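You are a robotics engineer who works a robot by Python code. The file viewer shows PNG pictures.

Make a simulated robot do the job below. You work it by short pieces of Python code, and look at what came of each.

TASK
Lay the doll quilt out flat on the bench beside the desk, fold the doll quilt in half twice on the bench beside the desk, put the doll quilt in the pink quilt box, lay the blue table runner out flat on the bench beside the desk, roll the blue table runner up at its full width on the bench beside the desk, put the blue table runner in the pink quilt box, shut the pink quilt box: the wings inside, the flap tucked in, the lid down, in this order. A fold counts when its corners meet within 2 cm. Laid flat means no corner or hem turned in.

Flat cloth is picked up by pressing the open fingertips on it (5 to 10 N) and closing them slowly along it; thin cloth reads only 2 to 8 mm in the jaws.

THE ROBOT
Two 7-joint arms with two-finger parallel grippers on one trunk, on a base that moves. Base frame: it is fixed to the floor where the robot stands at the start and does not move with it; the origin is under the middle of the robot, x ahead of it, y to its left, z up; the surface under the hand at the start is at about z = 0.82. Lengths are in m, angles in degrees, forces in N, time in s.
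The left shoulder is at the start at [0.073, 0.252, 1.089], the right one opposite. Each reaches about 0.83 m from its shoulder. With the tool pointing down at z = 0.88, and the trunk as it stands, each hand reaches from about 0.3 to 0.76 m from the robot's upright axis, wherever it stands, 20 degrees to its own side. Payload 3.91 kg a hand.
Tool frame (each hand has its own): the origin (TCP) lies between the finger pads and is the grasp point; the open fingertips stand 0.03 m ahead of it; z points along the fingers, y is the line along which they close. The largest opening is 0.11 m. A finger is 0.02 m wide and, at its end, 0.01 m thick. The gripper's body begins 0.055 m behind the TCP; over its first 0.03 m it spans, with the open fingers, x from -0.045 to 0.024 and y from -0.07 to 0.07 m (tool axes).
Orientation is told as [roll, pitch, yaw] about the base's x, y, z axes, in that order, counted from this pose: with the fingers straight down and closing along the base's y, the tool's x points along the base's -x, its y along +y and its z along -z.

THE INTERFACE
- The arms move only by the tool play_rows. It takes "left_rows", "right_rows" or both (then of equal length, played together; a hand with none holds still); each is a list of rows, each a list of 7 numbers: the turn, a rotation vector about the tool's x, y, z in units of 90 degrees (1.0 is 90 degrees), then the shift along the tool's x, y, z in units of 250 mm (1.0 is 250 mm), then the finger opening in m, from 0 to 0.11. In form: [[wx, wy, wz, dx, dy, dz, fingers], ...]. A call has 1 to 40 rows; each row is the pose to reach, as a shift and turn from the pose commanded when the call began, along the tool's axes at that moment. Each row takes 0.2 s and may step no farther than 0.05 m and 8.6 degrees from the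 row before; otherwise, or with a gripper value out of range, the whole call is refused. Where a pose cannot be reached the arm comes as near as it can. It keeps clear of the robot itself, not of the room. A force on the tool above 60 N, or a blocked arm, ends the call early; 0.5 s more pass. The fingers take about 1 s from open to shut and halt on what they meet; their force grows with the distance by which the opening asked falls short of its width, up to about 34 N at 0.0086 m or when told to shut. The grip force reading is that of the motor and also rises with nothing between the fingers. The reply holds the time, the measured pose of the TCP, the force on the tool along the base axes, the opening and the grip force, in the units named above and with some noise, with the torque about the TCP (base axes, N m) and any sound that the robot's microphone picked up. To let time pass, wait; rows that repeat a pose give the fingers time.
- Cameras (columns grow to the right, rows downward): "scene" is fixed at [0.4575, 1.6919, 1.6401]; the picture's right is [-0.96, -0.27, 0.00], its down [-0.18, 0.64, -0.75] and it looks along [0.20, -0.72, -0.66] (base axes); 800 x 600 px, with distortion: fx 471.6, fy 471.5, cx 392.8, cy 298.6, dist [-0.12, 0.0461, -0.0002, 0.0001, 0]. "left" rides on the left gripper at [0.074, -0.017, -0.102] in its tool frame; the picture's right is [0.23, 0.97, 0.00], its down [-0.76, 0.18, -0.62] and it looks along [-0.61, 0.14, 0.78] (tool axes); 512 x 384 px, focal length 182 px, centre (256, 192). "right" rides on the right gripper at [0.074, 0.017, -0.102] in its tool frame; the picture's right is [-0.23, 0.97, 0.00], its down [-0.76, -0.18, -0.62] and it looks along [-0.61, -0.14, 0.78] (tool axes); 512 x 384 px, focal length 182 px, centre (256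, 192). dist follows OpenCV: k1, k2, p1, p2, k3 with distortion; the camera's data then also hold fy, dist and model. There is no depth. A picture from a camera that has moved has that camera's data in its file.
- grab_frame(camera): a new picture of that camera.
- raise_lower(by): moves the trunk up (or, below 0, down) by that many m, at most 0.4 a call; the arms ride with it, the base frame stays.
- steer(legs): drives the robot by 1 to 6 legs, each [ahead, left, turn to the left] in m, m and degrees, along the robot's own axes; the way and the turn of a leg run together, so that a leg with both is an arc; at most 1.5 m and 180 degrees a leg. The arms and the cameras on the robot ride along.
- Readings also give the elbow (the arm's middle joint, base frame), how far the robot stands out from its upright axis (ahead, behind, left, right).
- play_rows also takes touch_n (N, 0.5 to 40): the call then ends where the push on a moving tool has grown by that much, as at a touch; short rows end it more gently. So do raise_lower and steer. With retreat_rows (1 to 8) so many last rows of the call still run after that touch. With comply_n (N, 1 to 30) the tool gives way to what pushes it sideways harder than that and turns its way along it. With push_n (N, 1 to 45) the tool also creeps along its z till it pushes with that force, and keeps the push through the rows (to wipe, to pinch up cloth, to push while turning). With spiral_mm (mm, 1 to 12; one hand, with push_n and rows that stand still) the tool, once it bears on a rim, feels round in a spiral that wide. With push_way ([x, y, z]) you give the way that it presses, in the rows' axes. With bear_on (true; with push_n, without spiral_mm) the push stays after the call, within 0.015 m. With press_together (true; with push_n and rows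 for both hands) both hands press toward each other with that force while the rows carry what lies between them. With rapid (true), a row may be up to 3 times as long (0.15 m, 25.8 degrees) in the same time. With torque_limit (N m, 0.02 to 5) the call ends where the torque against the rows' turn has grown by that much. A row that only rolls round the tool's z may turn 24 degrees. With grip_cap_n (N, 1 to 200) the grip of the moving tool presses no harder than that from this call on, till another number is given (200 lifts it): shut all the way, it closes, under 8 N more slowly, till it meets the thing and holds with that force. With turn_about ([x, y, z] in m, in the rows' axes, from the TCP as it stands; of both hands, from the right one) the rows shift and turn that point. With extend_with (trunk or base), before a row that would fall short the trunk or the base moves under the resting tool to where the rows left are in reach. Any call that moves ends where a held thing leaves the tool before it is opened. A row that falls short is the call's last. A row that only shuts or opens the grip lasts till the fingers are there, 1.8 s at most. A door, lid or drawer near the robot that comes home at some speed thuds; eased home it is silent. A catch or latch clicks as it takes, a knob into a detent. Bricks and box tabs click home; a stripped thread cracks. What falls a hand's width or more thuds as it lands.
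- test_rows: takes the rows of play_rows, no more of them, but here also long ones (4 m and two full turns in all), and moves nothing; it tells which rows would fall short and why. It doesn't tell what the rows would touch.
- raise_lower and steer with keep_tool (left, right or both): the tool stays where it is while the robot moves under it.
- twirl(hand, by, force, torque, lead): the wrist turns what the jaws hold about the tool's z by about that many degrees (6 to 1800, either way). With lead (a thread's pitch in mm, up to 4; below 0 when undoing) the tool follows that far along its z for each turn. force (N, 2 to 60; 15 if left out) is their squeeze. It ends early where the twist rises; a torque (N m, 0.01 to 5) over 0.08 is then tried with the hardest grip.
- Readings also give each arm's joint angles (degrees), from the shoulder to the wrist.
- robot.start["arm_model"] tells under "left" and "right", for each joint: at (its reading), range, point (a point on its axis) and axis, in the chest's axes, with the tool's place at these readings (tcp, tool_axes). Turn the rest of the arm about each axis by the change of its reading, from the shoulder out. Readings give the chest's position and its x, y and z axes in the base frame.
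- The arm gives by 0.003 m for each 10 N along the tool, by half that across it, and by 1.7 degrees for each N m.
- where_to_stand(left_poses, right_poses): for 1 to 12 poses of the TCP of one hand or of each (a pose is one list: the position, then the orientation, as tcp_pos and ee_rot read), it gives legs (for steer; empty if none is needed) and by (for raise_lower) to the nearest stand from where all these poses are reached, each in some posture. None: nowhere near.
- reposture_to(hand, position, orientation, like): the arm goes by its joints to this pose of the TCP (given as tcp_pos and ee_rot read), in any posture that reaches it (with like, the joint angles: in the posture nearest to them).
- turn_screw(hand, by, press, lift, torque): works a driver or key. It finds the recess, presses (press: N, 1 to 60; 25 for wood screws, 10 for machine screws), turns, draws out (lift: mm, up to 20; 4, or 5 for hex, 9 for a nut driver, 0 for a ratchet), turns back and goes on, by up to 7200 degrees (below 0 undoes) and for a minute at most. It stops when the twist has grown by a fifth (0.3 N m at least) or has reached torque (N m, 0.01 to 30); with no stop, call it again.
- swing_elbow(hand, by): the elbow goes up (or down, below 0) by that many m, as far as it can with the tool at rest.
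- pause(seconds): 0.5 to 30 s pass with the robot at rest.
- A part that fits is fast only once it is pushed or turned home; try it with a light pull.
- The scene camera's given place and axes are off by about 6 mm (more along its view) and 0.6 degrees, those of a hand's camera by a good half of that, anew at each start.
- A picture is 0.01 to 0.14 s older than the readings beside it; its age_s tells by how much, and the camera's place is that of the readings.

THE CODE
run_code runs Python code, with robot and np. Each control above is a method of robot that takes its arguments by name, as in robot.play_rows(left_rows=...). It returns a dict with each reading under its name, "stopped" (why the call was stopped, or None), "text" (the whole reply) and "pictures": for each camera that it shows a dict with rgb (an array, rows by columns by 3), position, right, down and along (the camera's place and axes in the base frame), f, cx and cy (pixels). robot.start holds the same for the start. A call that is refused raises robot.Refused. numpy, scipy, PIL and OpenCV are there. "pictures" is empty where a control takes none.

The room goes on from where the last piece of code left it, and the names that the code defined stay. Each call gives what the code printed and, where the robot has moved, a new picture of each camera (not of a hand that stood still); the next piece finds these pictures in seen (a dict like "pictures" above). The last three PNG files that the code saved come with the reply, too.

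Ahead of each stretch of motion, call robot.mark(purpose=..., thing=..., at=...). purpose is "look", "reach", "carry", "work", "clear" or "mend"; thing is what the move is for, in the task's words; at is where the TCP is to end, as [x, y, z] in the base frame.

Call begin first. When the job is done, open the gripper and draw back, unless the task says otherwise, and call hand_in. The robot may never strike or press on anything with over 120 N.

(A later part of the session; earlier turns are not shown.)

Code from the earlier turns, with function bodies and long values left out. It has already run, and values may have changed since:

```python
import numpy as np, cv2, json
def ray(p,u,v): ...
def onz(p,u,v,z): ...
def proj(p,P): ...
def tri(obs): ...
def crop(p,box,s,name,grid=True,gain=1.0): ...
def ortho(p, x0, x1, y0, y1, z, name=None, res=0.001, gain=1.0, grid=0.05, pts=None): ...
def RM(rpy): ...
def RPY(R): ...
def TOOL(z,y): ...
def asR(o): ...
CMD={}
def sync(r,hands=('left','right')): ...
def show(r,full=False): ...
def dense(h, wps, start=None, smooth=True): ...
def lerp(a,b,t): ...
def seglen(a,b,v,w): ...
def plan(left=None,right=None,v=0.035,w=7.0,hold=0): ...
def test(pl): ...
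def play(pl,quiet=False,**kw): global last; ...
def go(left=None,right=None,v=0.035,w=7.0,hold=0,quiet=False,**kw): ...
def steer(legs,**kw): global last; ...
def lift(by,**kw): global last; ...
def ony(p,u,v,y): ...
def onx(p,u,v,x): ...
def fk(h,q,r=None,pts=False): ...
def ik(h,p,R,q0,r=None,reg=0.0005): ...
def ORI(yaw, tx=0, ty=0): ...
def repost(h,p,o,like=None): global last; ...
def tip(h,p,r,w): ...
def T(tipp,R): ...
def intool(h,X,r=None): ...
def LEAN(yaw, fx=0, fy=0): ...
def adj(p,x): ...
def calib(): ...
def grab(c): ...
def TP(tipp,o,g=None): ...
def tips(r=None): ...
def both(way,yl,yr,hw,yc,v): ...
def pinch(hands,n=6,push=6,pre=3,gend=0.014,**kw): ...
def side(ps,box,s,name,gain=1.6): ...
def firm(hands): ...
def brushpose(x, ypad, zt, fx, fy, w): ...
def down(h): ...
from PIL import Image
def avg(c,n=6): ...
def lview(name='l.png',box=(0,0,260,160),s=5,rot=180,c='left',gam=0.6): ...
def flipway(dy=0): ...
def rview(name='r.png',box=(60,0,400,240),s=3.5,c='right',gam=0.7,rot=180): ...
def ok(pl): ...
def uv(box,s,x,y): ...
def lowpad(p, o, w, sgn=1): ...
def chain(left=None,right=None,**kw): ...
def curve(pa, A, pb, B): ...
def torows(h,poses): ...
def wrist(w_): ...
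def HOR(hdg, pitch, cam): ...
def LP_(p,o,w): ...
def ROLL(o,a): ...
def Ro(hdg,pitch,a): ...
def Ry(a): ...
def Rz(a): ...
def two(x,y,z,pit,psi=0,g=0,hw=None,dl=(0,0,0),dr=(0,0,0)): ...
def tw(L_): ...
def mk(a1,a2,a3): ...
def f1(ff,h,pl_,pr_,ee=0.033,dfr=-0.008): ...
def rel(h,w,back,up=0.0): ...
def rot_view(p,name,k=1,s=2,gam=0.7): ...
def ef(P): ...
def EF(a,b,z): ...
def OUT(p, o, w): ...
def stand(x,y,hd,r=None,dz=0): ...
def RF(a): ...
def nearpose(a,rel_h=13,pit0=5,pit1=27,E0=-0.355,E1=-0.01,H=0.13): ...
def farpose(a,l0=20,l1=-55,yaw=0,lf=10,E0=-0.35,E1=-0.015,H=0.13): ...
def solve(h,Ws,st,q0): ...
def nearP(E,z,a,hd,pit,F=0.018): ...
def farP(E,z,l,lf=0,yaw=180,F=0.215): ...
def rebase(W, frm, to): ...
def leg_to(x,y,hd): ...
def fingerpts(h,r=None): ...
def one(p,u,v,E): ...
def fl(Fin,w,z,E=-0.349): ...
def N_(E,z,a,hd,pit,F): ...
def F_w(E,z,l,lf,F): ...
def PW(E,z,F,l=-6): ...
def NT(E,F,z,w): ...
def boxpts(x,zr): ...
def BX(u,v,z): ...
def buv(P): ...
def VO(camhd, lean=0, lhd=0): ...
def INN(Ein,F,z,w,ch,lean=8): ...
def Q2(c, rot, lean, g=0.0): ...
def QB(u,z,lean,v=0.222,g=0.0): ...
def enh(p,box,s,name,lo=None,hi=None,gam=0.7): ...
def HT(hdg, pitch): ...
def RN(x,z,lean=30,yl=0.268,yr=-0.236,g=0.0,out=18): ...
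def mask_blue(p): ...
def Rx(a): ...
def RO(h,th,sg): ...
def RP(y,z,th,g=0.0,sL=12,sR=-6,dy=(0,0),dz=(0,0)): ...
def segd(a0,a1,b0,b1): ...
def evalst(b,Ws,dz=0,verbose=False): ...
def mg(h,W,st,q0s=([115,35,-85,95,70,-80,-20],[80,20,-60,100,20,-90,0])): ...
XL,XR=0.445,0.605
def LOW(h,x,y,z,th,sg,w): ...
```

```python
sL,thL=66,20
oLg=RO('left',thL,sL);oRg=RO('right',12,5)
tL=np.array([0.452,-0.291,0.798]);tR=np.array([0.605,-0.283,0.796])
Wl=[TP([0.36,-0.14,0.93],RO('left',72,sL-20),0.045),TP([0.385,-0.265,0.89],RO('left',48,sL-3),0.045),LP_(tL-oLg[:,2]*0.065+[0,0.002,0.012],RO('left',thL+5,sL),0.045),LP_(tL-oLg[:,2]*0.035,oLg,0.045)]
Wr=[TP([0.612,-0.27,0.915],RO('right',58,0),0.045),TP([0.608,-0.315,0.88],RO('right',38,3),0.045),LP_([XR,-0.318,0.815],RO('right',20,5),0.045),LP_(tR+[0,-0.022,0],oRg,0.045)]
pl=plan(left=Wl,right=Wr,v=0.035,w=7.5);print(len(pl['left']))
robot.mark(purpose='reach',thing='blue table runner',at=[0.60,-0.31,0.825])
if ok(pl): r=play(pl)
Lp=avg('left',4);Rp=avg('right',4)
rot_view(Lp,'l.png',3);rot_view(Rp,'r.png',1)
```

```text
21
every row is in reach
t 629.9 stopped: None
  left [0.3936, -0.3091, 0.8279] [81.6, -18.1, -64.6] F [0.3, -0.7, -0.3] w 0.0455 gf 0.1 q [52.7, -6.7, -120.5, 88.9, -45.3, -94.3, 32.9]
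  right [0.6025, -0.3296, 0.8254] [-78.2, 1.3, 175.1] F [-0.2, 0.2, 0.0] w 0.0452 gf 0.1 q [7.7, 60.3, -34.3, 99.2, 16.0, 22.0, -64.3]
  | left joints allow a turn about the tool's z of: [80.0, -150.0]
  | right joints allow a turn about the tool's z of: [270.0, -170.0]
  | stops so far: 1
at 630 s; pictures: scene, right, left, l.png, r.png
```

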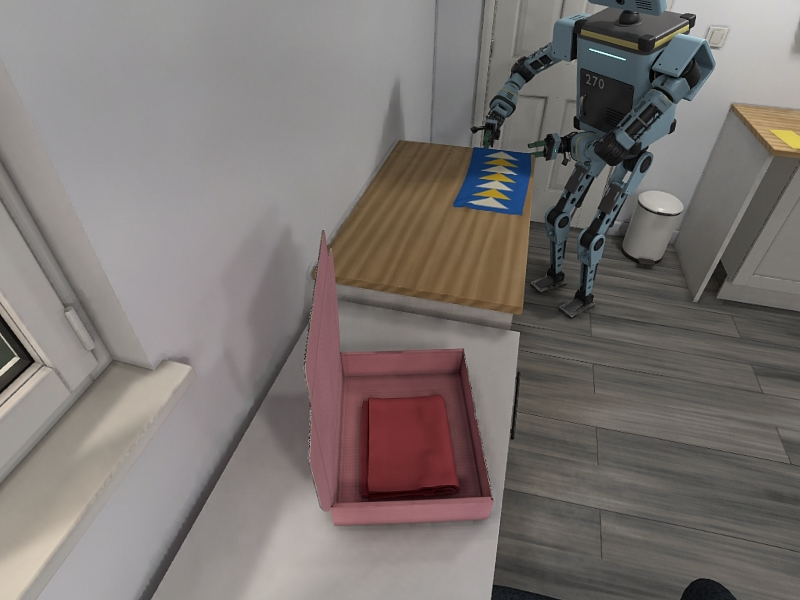

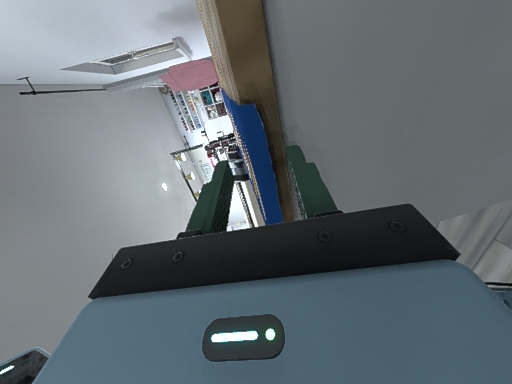

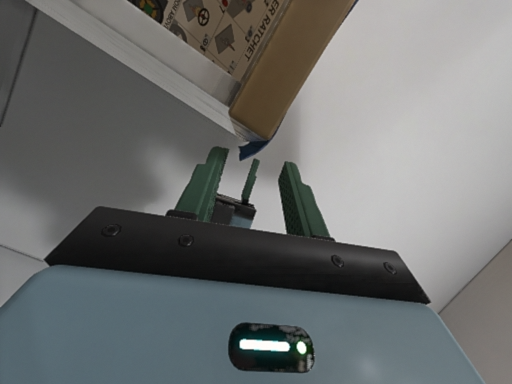

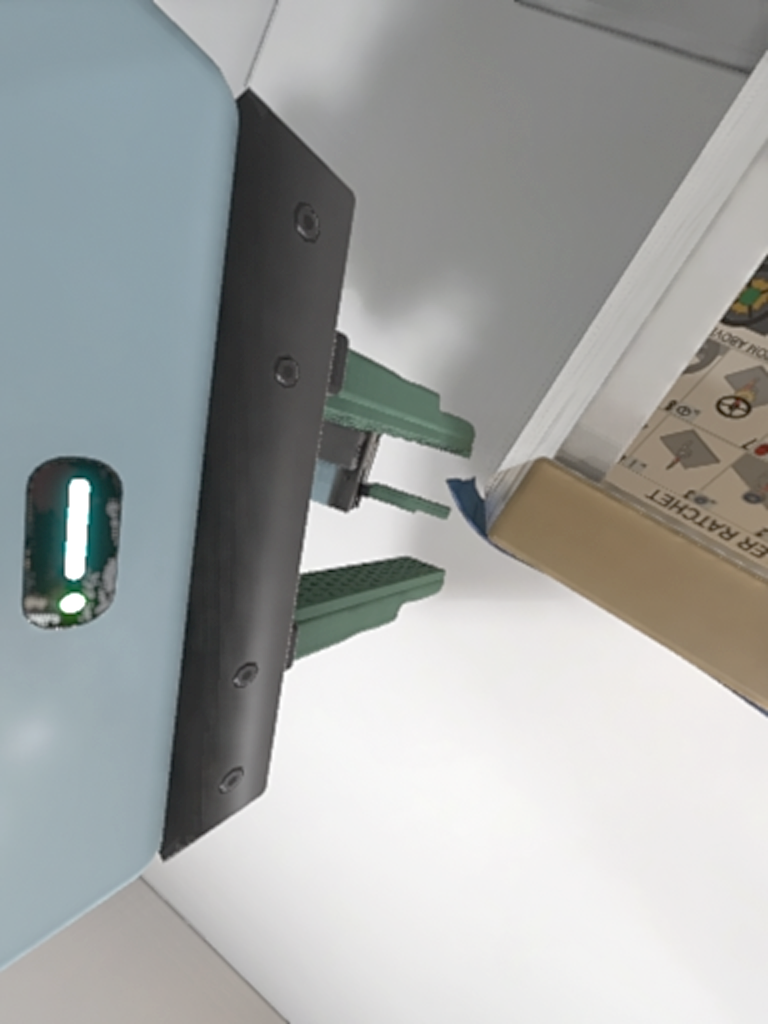

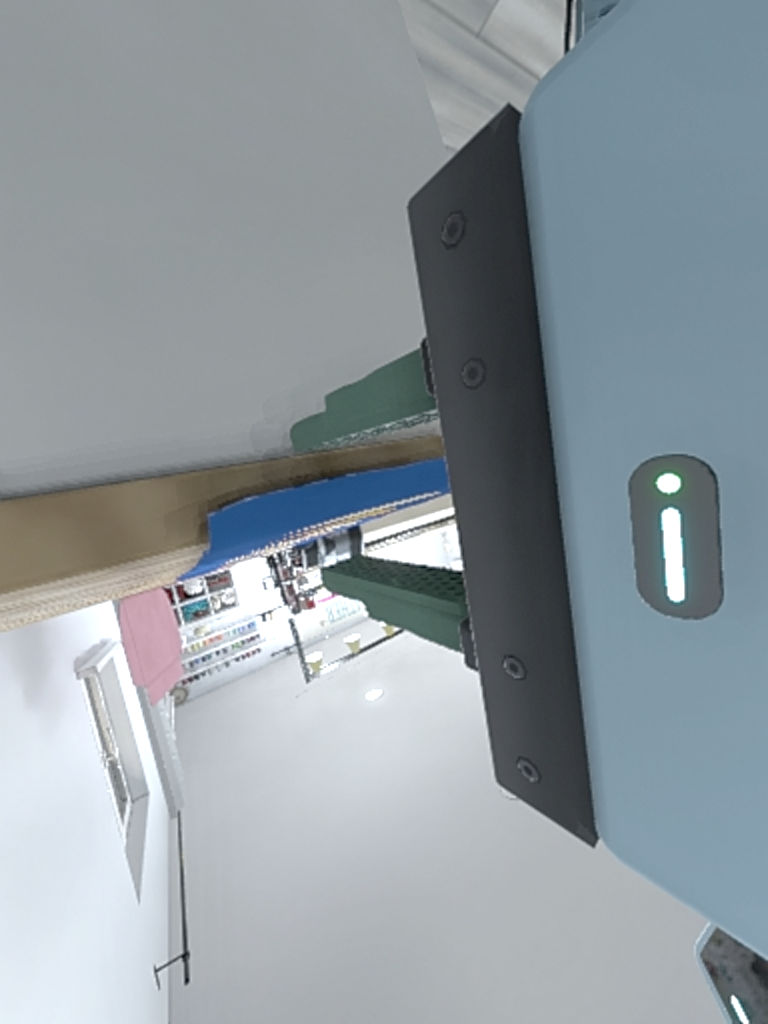

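```python
enh(Lp,(210,95,300,180),12,'l.png');enh(Rp,(210,70,310,200),8,'r.png')
print('near corner',onx(Lp,239,160,0.403),'root',onx(Lp,268,141,0.403))
print('slab',onx(Lp,230,113,0.385),onx(Lp,270,139,0.385))
print('far corner',tri([(Rp,254,104),(Lp,239,147)]),onx(Rp,254,104,0.643))
print(fingerpts('left'),fingerpts('right'))
```

```text
near corner [ 0.403  -0.2999  0.8081] root [ 0.403  -0.2776  0.8188]
slab [ 0.385 -0.278  0.789] [ 0.385  -0.2776  0.8169]
far corner (array([ 0.6482, -0.2953,  0.809 ]), [0.0022, 0.0022]) [ 0.643  -0.2542  0.8051]
{(1, 1): array([ 0.4169, -0.2813,  0.842 ]), (1, -1): array([ 0.4169, -0.2968,  0.7992]), (-1, 1): array([ 0.4251, -0.2984,  0.8482]), (-1, -1): array([ 0.4251, -0.3139,  0.8054])} {(1, 1): array([ 0.6152, -0.3059,  0.7974]), (1, -1): array([ 0.615 , -0.2966,  0.8416]), (-1, 1): array([ 0.5953, -0.3041,  0.7969]), (-1, -1): array([ 0.5951, -0.2949,  0.8412])}
at 630 s; pictures: l.png, r.png
```

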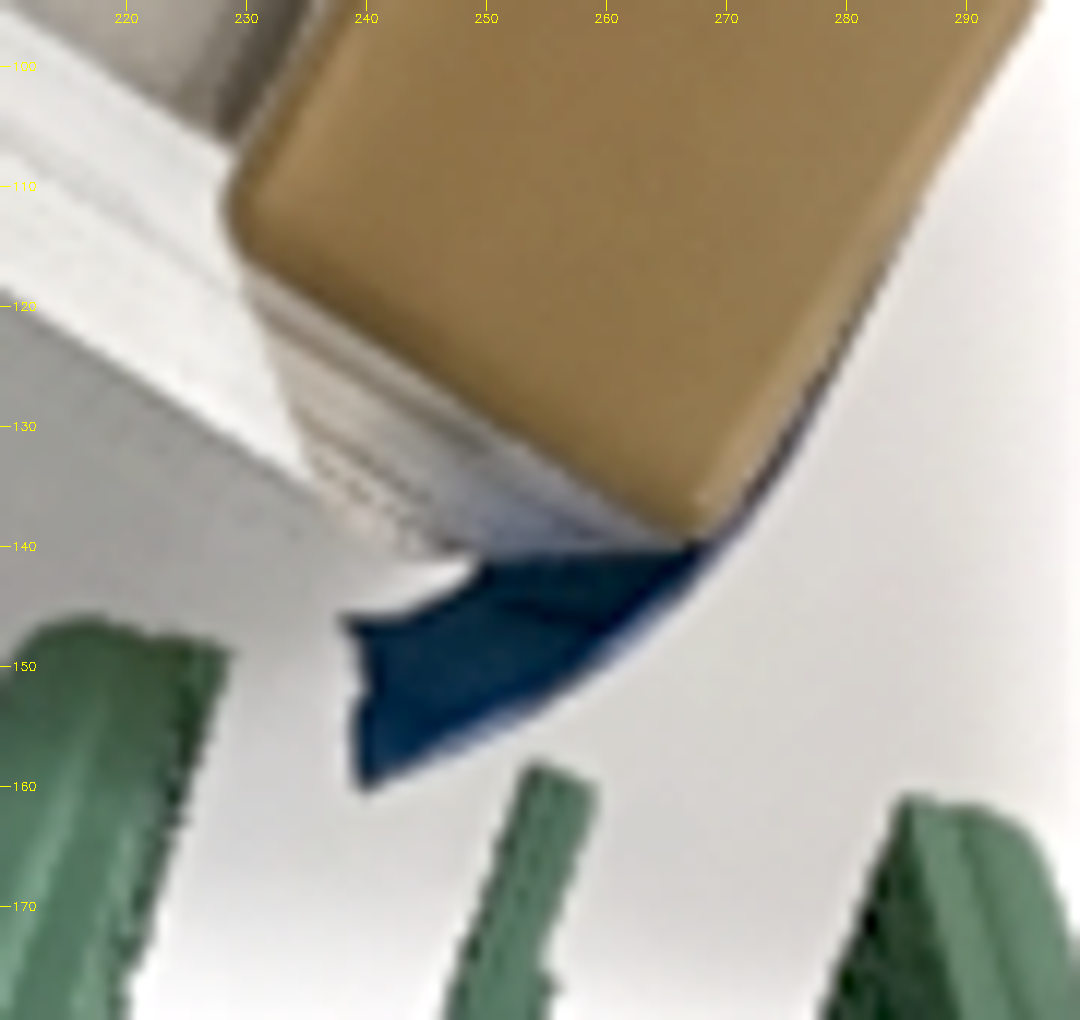

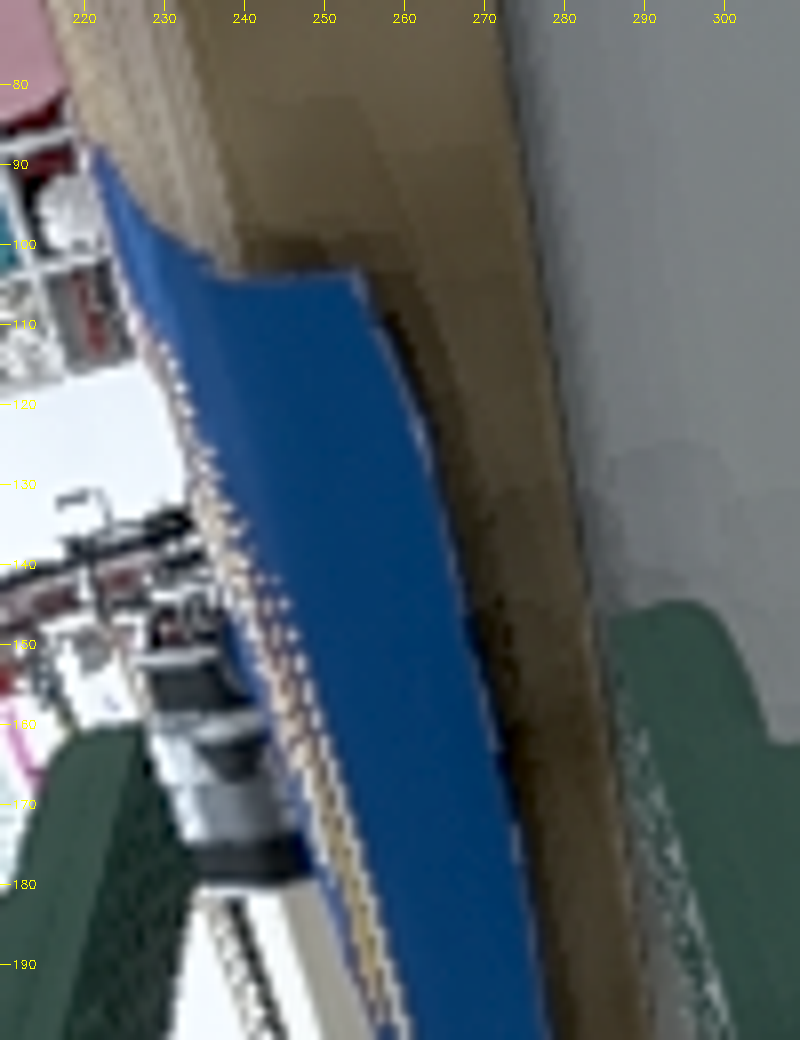

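```python
tL=np.array([0.452,-0.2915,0.797]);tR=np.array([0.605,-0.2835,0.796])
def G_(dy,z,w): return (LP_([tL[0],tL[1]+dy,z+0.003],oLg,w),LP_([tR[0],tR[1]+dy,z],oRg,w))
W=[G_(0,0.796,0.045),G_(0,0.806,0.038),G_(-0.001,0.814,0.028),G_(-0.0015,0.8195,0.016),G_(-0.0015,0.8205,0.005),G_(-0.0015,0.821,0.0)]
pl=plan(**tw(W),v=[0.012,0.006,0.006,0.006,0.004,0.004],hold=2);print(len(pl['left']))
if ok(pl): r=play(pl,grip_cap_n=30)
Lp=avg('left',4);Rp=avg('right',4)
enh(Lp,(200,80,320,200),8,'l.png');enh(Rp,(200,70,320,200),8,'r.png')
```

```text
12
every row is in reach
t 632.5 stopped: None
  left [0.425, -0.3048, 0.8288] [81.6, -18.3, -64.4] F [0.3, -0.2, 0.1] w 0.0017 gf 33.9 q [53.3, -8.7, -117.6, 84.2, -43.9, -90.0, 33.2]
  right [0.6027, -0.3138, 0.8285] [-78.1, 1.3, 175.1] F [-0.1, 0.1, -0.3] w 0.0018 gf 34.0 q [10.5, 59.1, -35.8, 99.3, 14.9, 19.8, -63.1]
  | left joints allow a turn about the tool's z of: [70.0, -150.0]
  | right joints allow a turn about the tool's z of: [270.0, -170.0]
  | stops so far: 1
at 633 s; pictures: scene, right, left, l.png, r.png
```

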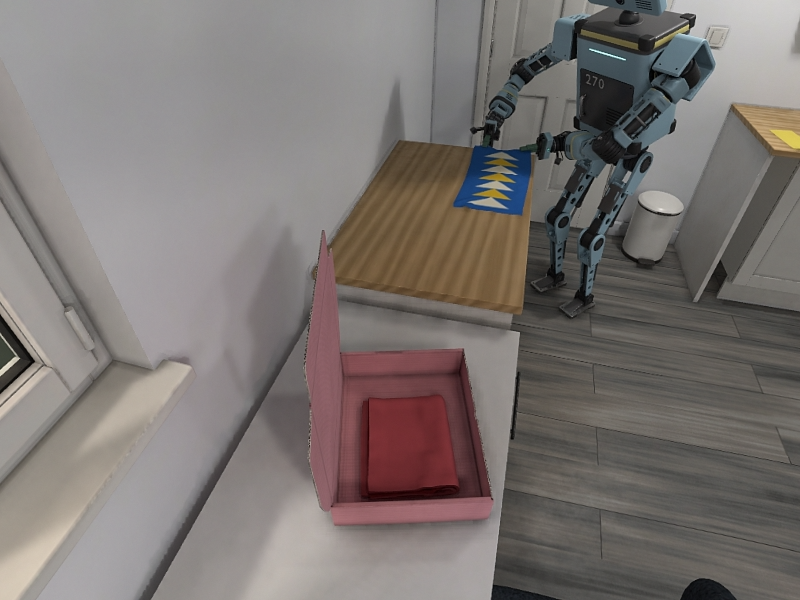

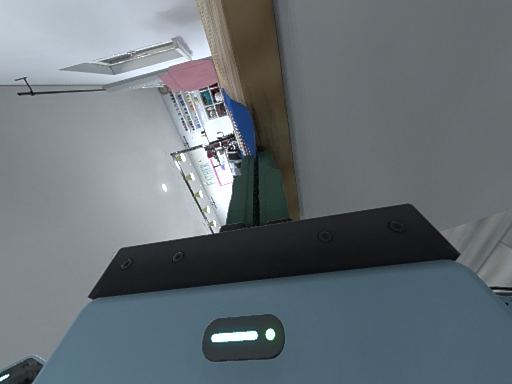

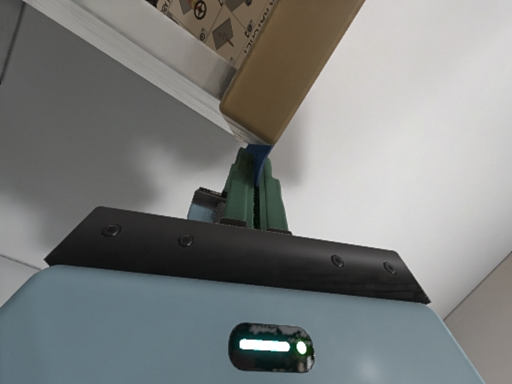

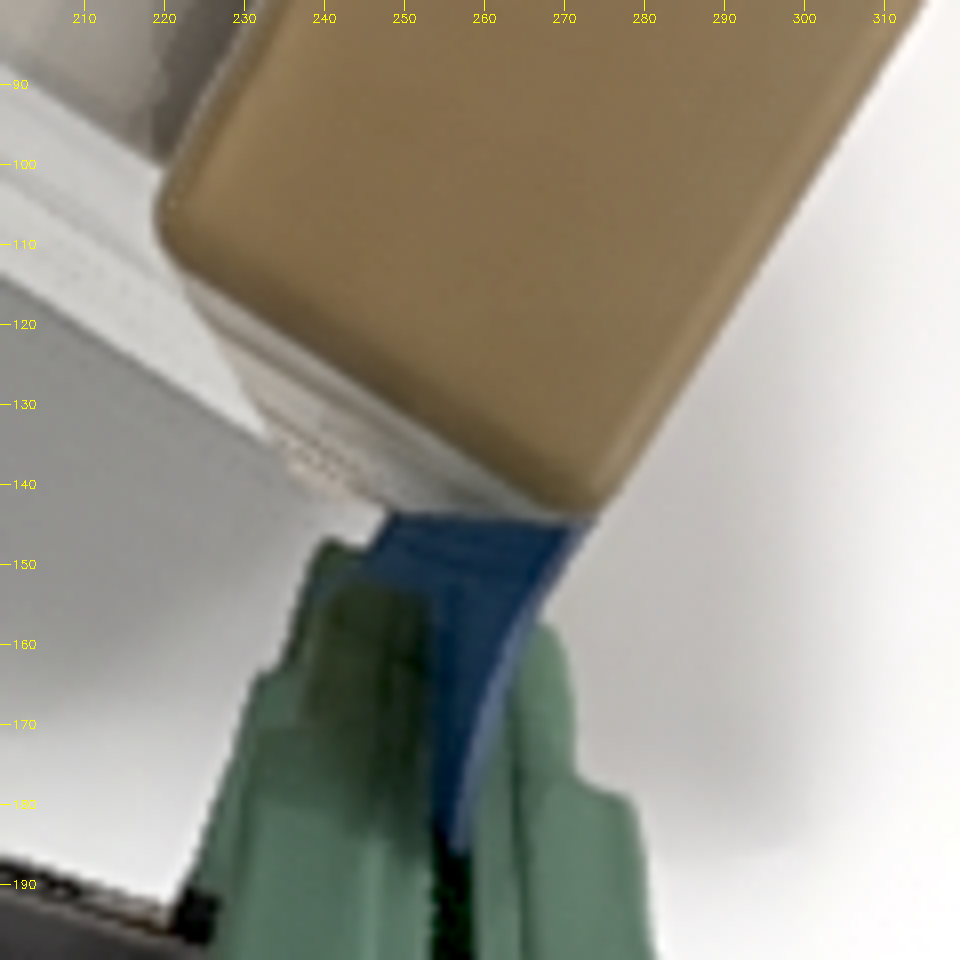

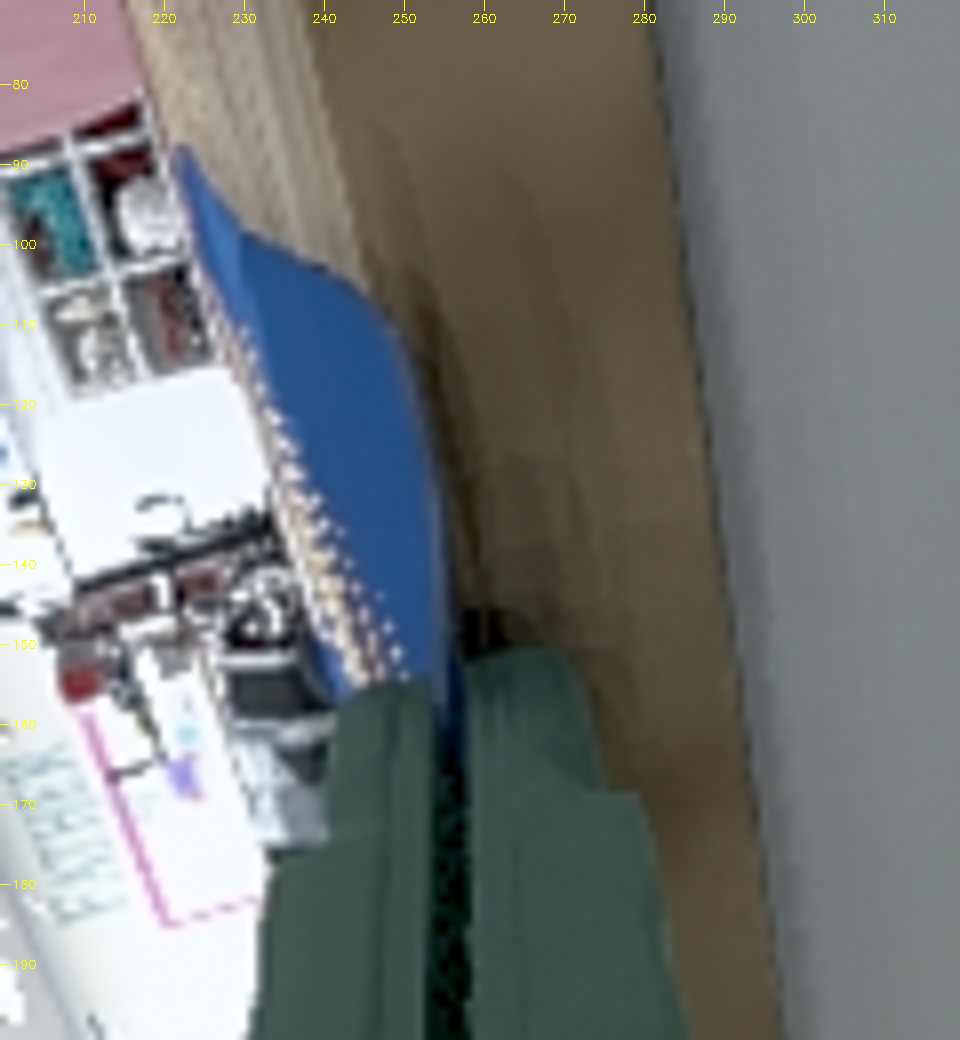

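```python
A0=CMD['left'];B0=CMD['right'];H0=B0[0]+0.03*B0[1][:,2];print(H0)
def HP(y,z,th,g=0.0):
    Q=Rx(-(th-12));H=np.array([H0[0],y,z])
    return tuple((H+Q@(w[0]-H0),Q@w[1],g) for w in(A0,B0))
W=[HP(-0.283,0.834,26),HP(-0.273,0.850,52),HP(-0.252,0.862,85),HP(-0.226,0.858,112),HP(-0.205,0.846,132)]
robot.mark(purpose='work',thing='blue table runner',at=[0.605,-0.185,0.868])
pl=plan(**tw(W),v=0.012,w=7.5,hold=1);print(len(pl['left']))
if ok(pl): r=play(pl)
Lp=avg('left',4);Rp=avg('right',4);S=avg('scene',4)
enh(Lp,(140,40,380,240),5,'l.png');enh(Rp,(140,40,380,240),5,'r.png');enh(S,(455,120,555,200),10,'s.png')
```

```text
[ 0.605 -0.285  0.821]
19
every row is in reach
t 636.8 stopped: None
  left [0.4253, -0.1896, 0.8602] [-71.0, -36.1, 59.9] F [0.5, 0.6, 0.0] w 0.0017 gf 34.5 q [45.3, 25.3, -77.5, 103.7, -7.8, -15.8, 96.0]
  right [0.6021, -0.1848, 0.8697] [41.9, 3.8, -176.4] F [-0.2, -0.5, -0.1] w 0.0018 gf 33.7 q [89.8, 8.9, -102.0, 49.3, 79.3, -110.1, -95.0]
  | left joints allow a turn about the tool's z of: [360.0, -170.0]
  | right joints allow a turn about the tool's z of: [260.0, -70.0]
  | stops so far: 1
at 637 s; pictures: scene, right, left, l.png, r.png, s.png
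```

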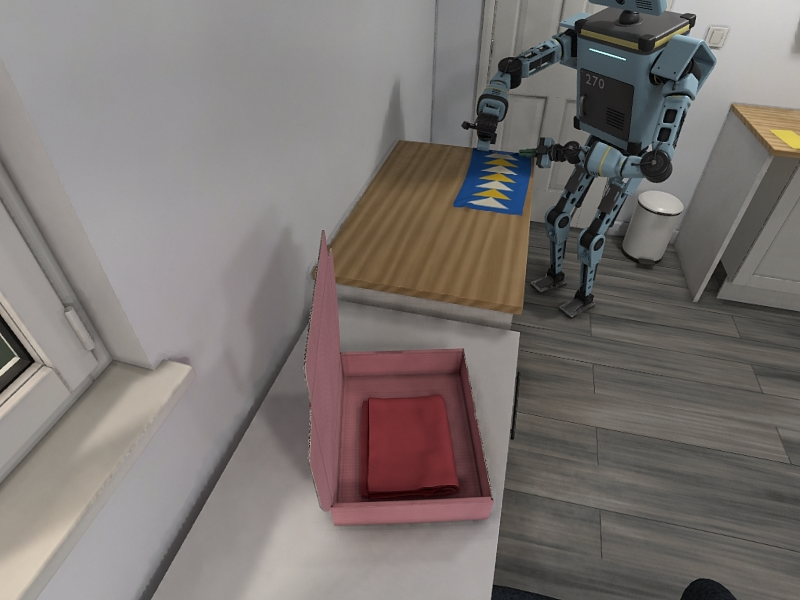

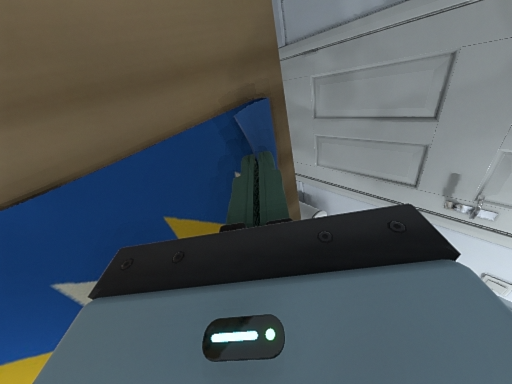

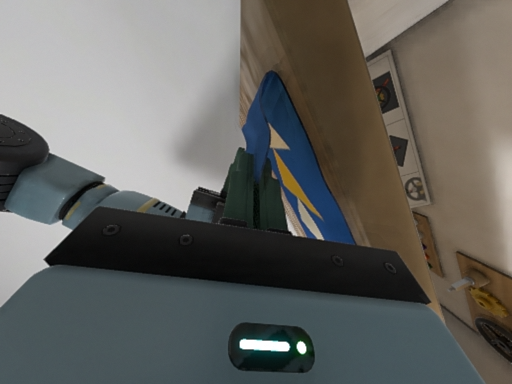

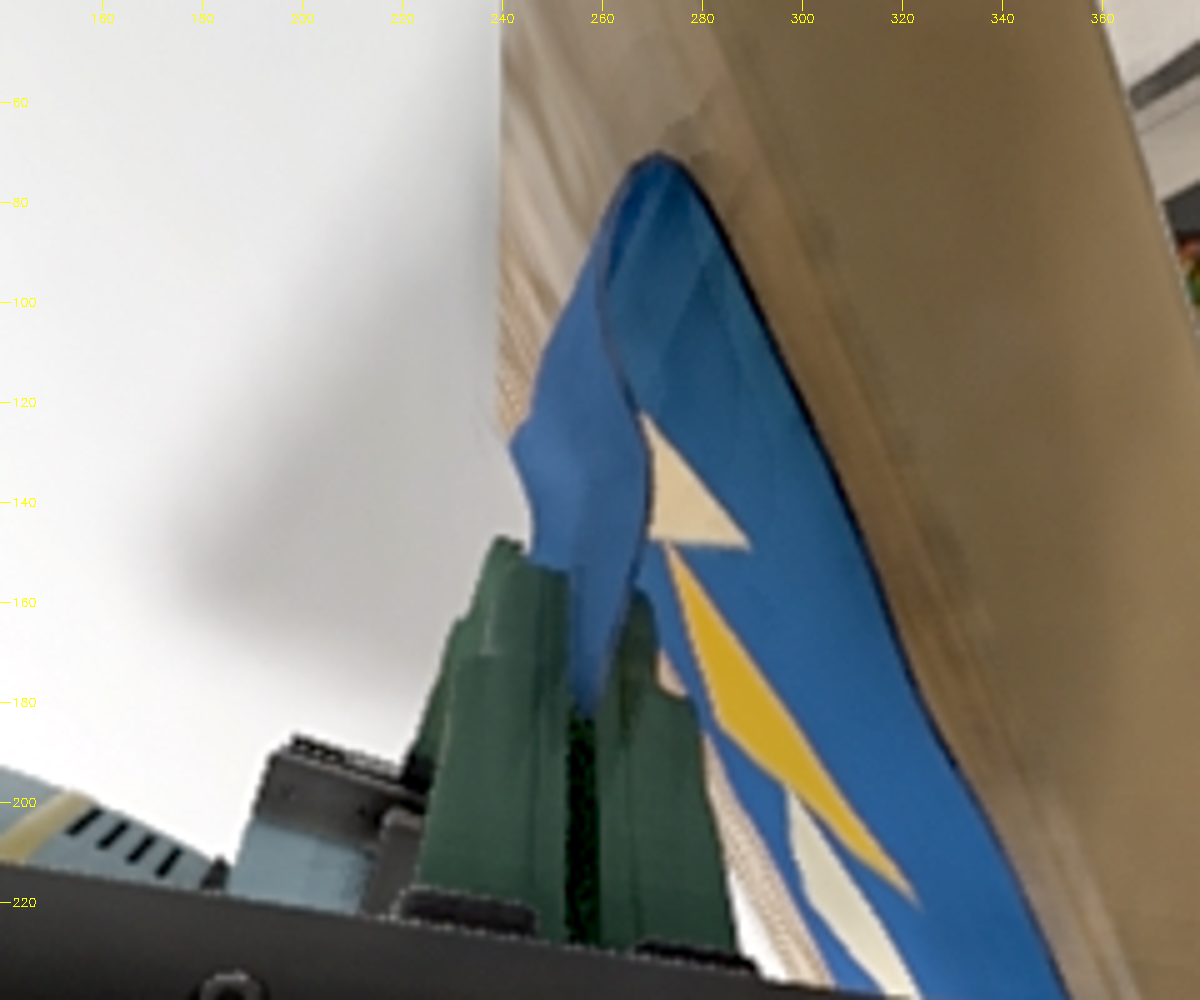

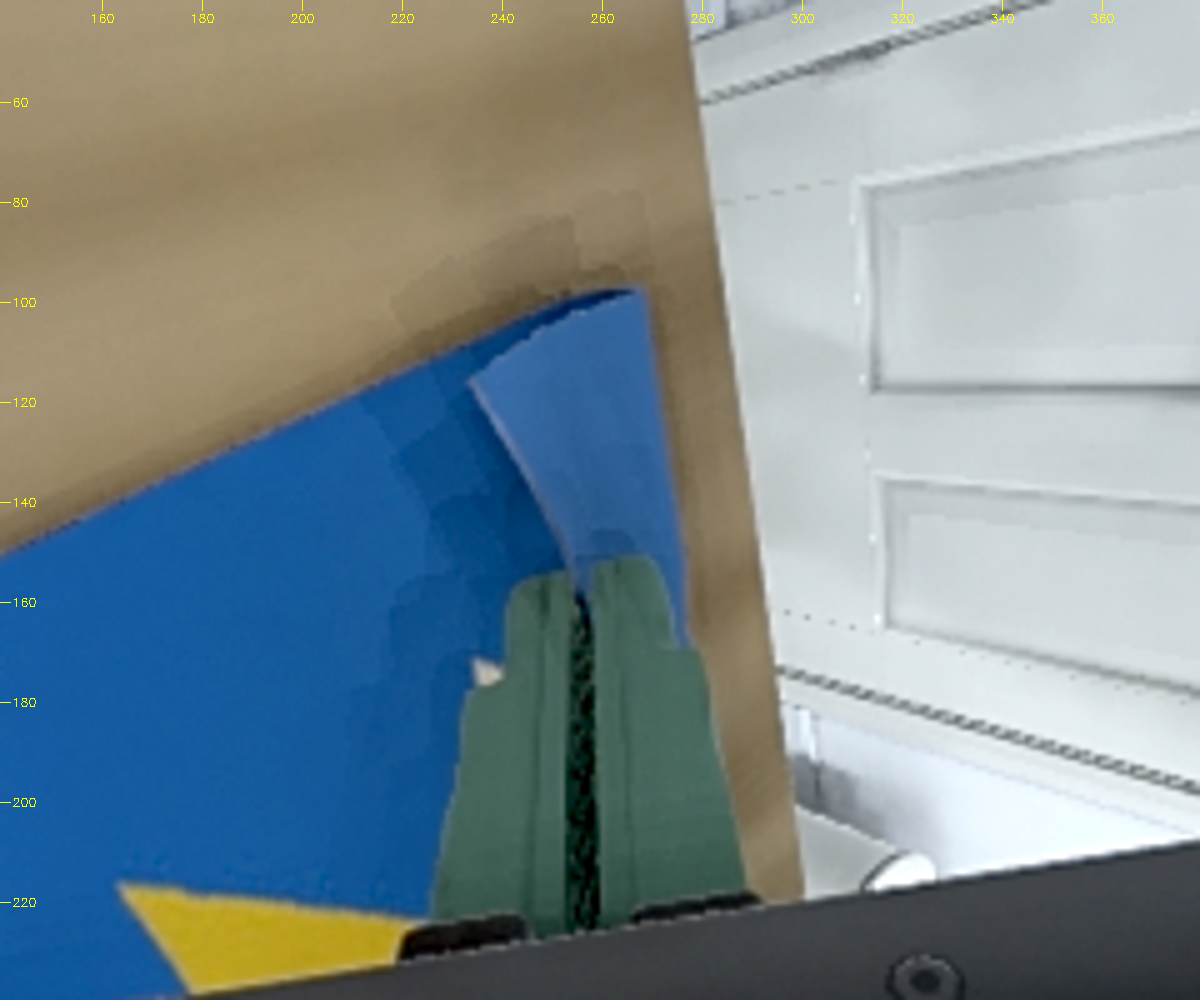

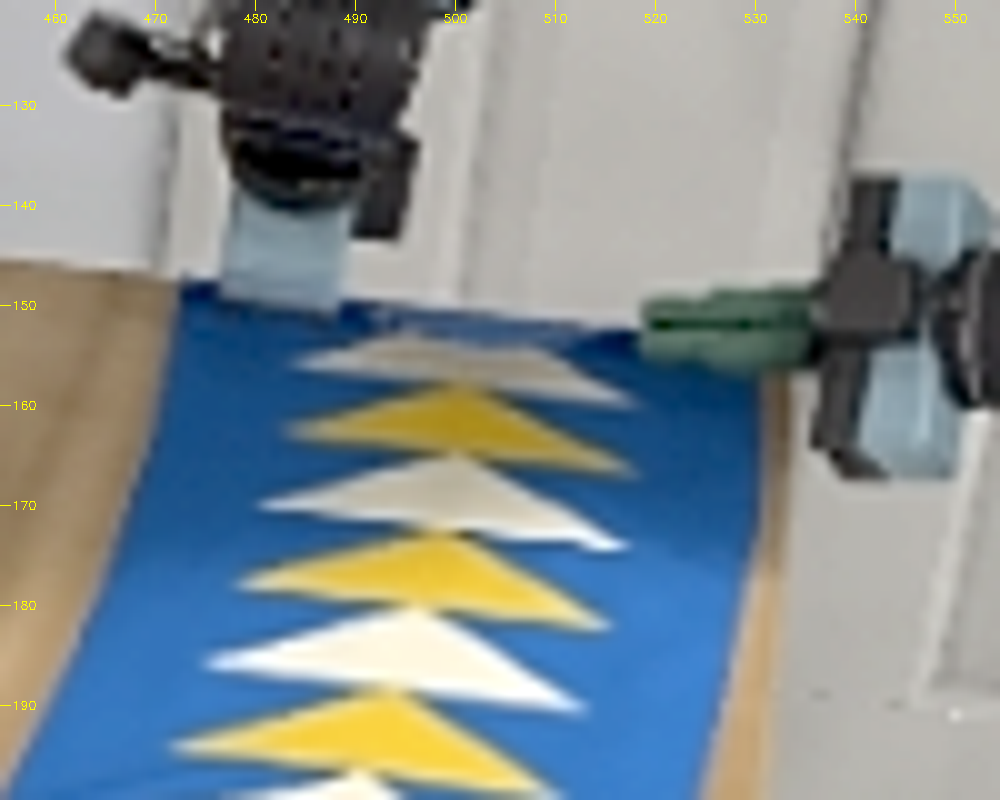

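```python
def side(p,x,y0,y1,z0,z1,name,res=0.0002,gain=1.5):
    ys=np.arange(y0,y1,res);zs=np.arange(z1,z0,-res);Y,Z=np.meshgrid(ys,zs)
    uv_=proj(p,np.stack([np.full(Y.size,x),Y.ravel(),Z.ravel()],1)).reshape(Y.shape+(2,)).astype(np.float32)
    a=cv2.remap(p['rgb'],uv_[...,0],uv_[...,1],cv2.INTER_CUBIC).astype(float)
    a=(np.clip(a/255*gain,0,1)**0.75*255).astype(np.uint8).copy();o=a.copy()
    for y in np.arange(np.ceil(y0/0.01)*0.01,y1,0.01):
        c=int(round((y-y0)/res));cv2.line(o,(c,0),(c,a.shape[0]),(0,255,255),1)
    for z in np.arange(np.ceil(z0/0.01)*0.01,z1,0.01):
        r_=int(round((z1-z)/res));cv2.line(o,(0,r_),(a.shape[1],r_),(0,255,255),1)
    a=cv2.addWeighted(a,.85,o,.15,0)
    for y in np.arange(np.ceil(y0/0.02)*0.02,y1,0.02): cv2.putText(a,'%.2f'%y,(int(round((y-y0)/res))+2,12),0,0.4,(255,255,0),1)
    for z in np.arange(np.ceil(z0/0.01)*0.01,z1,0.01): cv2.putText(a,'%.2f'%z,(2,int(round((z1-z)/res))-2),0,0.4,(255,255,0),1)
    Image.fromarray(a).save(name)
side(Lp,0.403,-0.28,-0.10,0.80,0.89,'l.png');side(Rp,0.643,-0.28,-0.10,0.80,0.89,'r.png')
print(onx(Lp,271,70,0.403),onx(Lp,259,95,0.403),onx(Lp,258,182,0.403),onx(Lp,300,122,0.403))
print(onx(Rp,268,97,0.643),onx(Rp,233,116,0.643),onz(Rp,180,125,0.8215),onz(Lp,289,149,0.8225),onz(Rp,163,216,0.8225))
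```

```text
[ 0.403  -0.2424  0.8248] [ 0.403  -0.2353  0.8352] [ 0.403  -0.196   0.8566] [ 0.403  -0.2138  0.8217]
[ 0.643  -0.2772  0.7979] [ 0.643  -0.2098  0.8261] [ 0.6494 -0.1678  0.8215] [ 0.4493 -0.1966  0.8225] [ 0.5939 -0.1264  0.8225]
at 637 s; pictures: l.png, r.png
```

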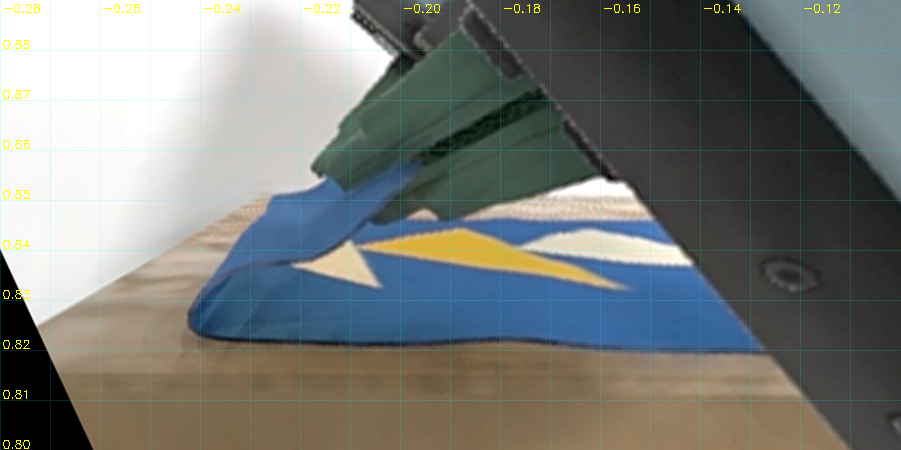

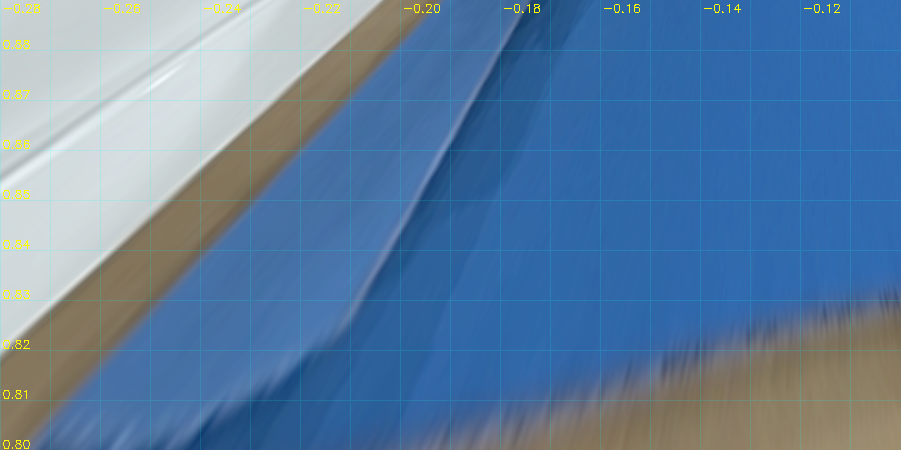

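```python
w1=HP(-0.219,0.841,133)
pl=plan(**tw([w1]),v=0.008,w=5)
p,R_,g=w1[1];up=R_[:,1]*(1 if R_[2,1]>0 else -1)
tip=p+0.03*R_[:,2]
W2=[TP(tip+up*0.007,R_,0.016),TP(tip+up*0.009-R_[:,2]*0.028+[0,0.002,0],R_,0.02),TP([0.605,-0.215,0.885],RO('right',105,0),0.032)]
prev=w1[1]
for w_,n in zip(W2,(2,3,4)):
    for k in range(n):
        pl['right'].append(lerp(prev,w_,(k+1)/n));pl['left'].append(w1[0])
    prev=w_
if ok(pl): r=play(pl)
Lp=avg('left',4);Rp=avg('right',4);S=avg('scene',4)
side(Lp,0.403,-0.28,-0.10,0.80,0.89,'l.png');ortho(Rp,0.38,0.68,-0.30,-0.10,0.826,'r.png',res=0.0004,gain=1.6,grid=0.02)
```

```text
every row is in reach
t 639.6 stopped: None
  left [0.4254, -0.2024, 0.8526] [-71.4, -35.1, 59.9] F [-0.5, 0.1, -0.1] w 0.0017 gf 34.4 q [43.5, 23.7, -77.1, 103.1, -8.6, -16.0, 95.8]
  right [0.6052, -0.2053, 0.9162] [14.7, 0.2, -179.8] F [0.2, 0.8, 0.0] w 0.0319 gf 0.1 q [99.1, 33.0, -100.9, 85.3, 87.1, -89.6, -82.5]
  | left joints allow a turn about the tool's z of: [360.0, -170.0]
  | right joints allow a turn about the tool's z of: [250.0, -90.0]
  | stops so far: 1
at 640 s; pictures: scene, right, left, l.png, r.png
```

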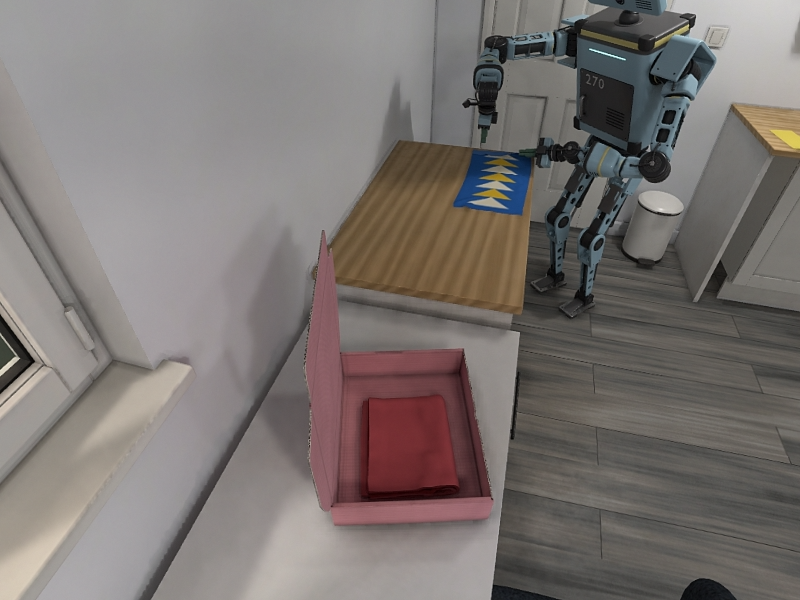

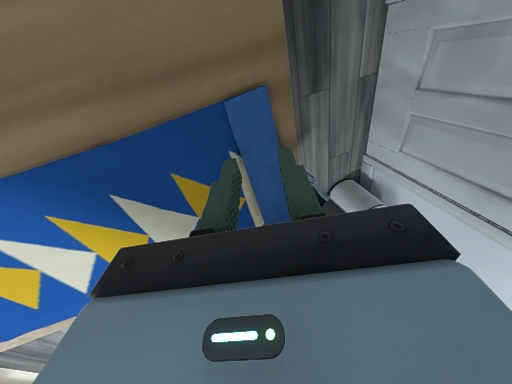

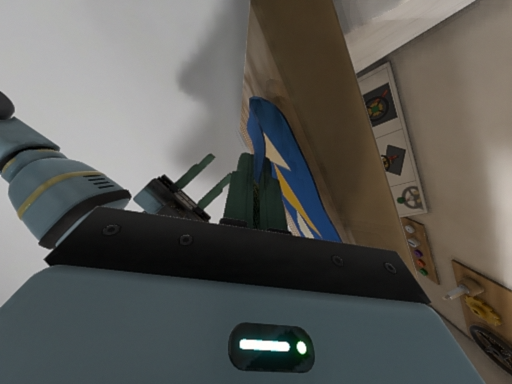

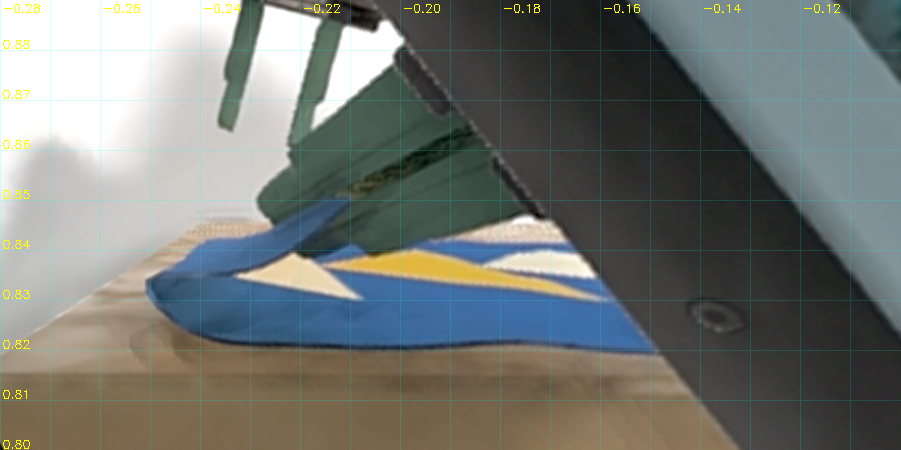

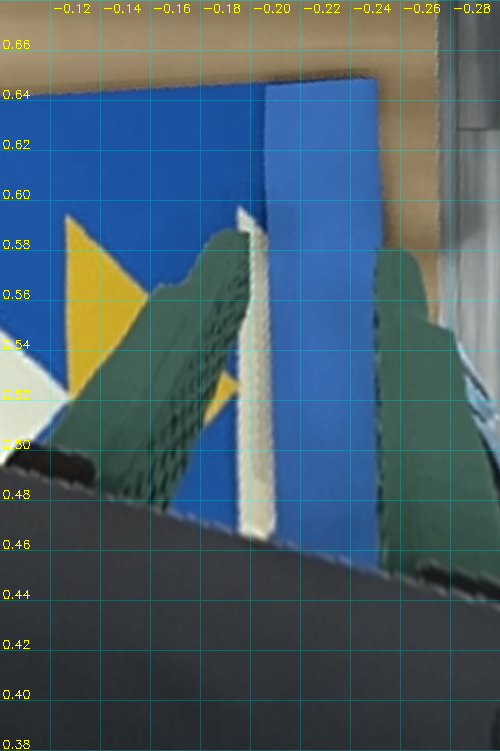

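```python
XL,XR=0.442,0.605
SL,SR=6,-2
def RQ(y,z,th,g=0.0,dy=(0,0),dz=(0,0)): return RP(y,z,th,g,SL,SR,dy,dz)
p,R_,g=CMD['left'];up=R_[:,1]*(1 if R_[2,1]>0 else -1);tip=p+0.03*R_[:,2]
Wl=[TP(tip+up*0.006,R_,0.013),TP(tip+up*0.007-R_[:,2]*0.05+[0,0.004,0],R_,0.016),TP([0.405,-0.205,0.885],RO('left',125,50),0.025),TP([0.435,-0.235,0.885],RO('left',95,20),0.032),RQ(-0.240,0.852,84,0.032)[0]]
c=CMD['right']
Wr=[c,c,c,TP([0.605,-0.235,0.875],RO('right',92,-2),0.032),RQ(-0.240,0.852,84,0.032)[1]]
robot.mark(purpose='reach',thing='blue table runner',at=[0.44,-0.24,0.855])
pl=plan(left=Wl,right=Wr,v=[0.004,0.017,0.03,0.03,0.02],w=7.5);print(len(pl['left']))
if ok(pl): r=play(pl)
Lp=avg('left',4);Rp=avg('right',4)
def tops(y0,y1,z=0.828):
    a=ortho(Lp,0.37,0.56,y0,y1,z,None,res=0.0003,gain=1.7,grid=0.02);b=ortho(Rp,0.49,0.68,y0,y1,z,None,res=0.0003,gain=1.7,grid=0.02)
    Image.fromarray(np.concatenate([a,b[:a.shape[0]]],1)).save('tops.png')
tops(-0.29,-0.13)
```

```text
19
every row is in reach
t 643.8 stopped: None
  left [0.4395, -0.2432, 0.8814] [6.3, -5.8, -0.7] F [0.8, -0.6, 0.3] w 0.032 gf 0.0 q [100.0, -12.4, -111.2, 87.4, 76.0, -72.2, 59.8]
  right [0.6081, -0.2442, 0.8827] [-5.7, -2.0, -179.7] F [0.1, 0.9, 0.2] w 0.0319 gf 0.0 q [92.2, 50.1, -97.6, 101.4, 78.6, -68.1, -82.5]
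  | left joints allow a turn about the tool's z of: [230.0, -140.0]
  | right joints allow a turn about the tool's z of: [260.0, -90.0]
  | stops so far: 1
at 644 s; pictures: scene, right, left, tops.png
```

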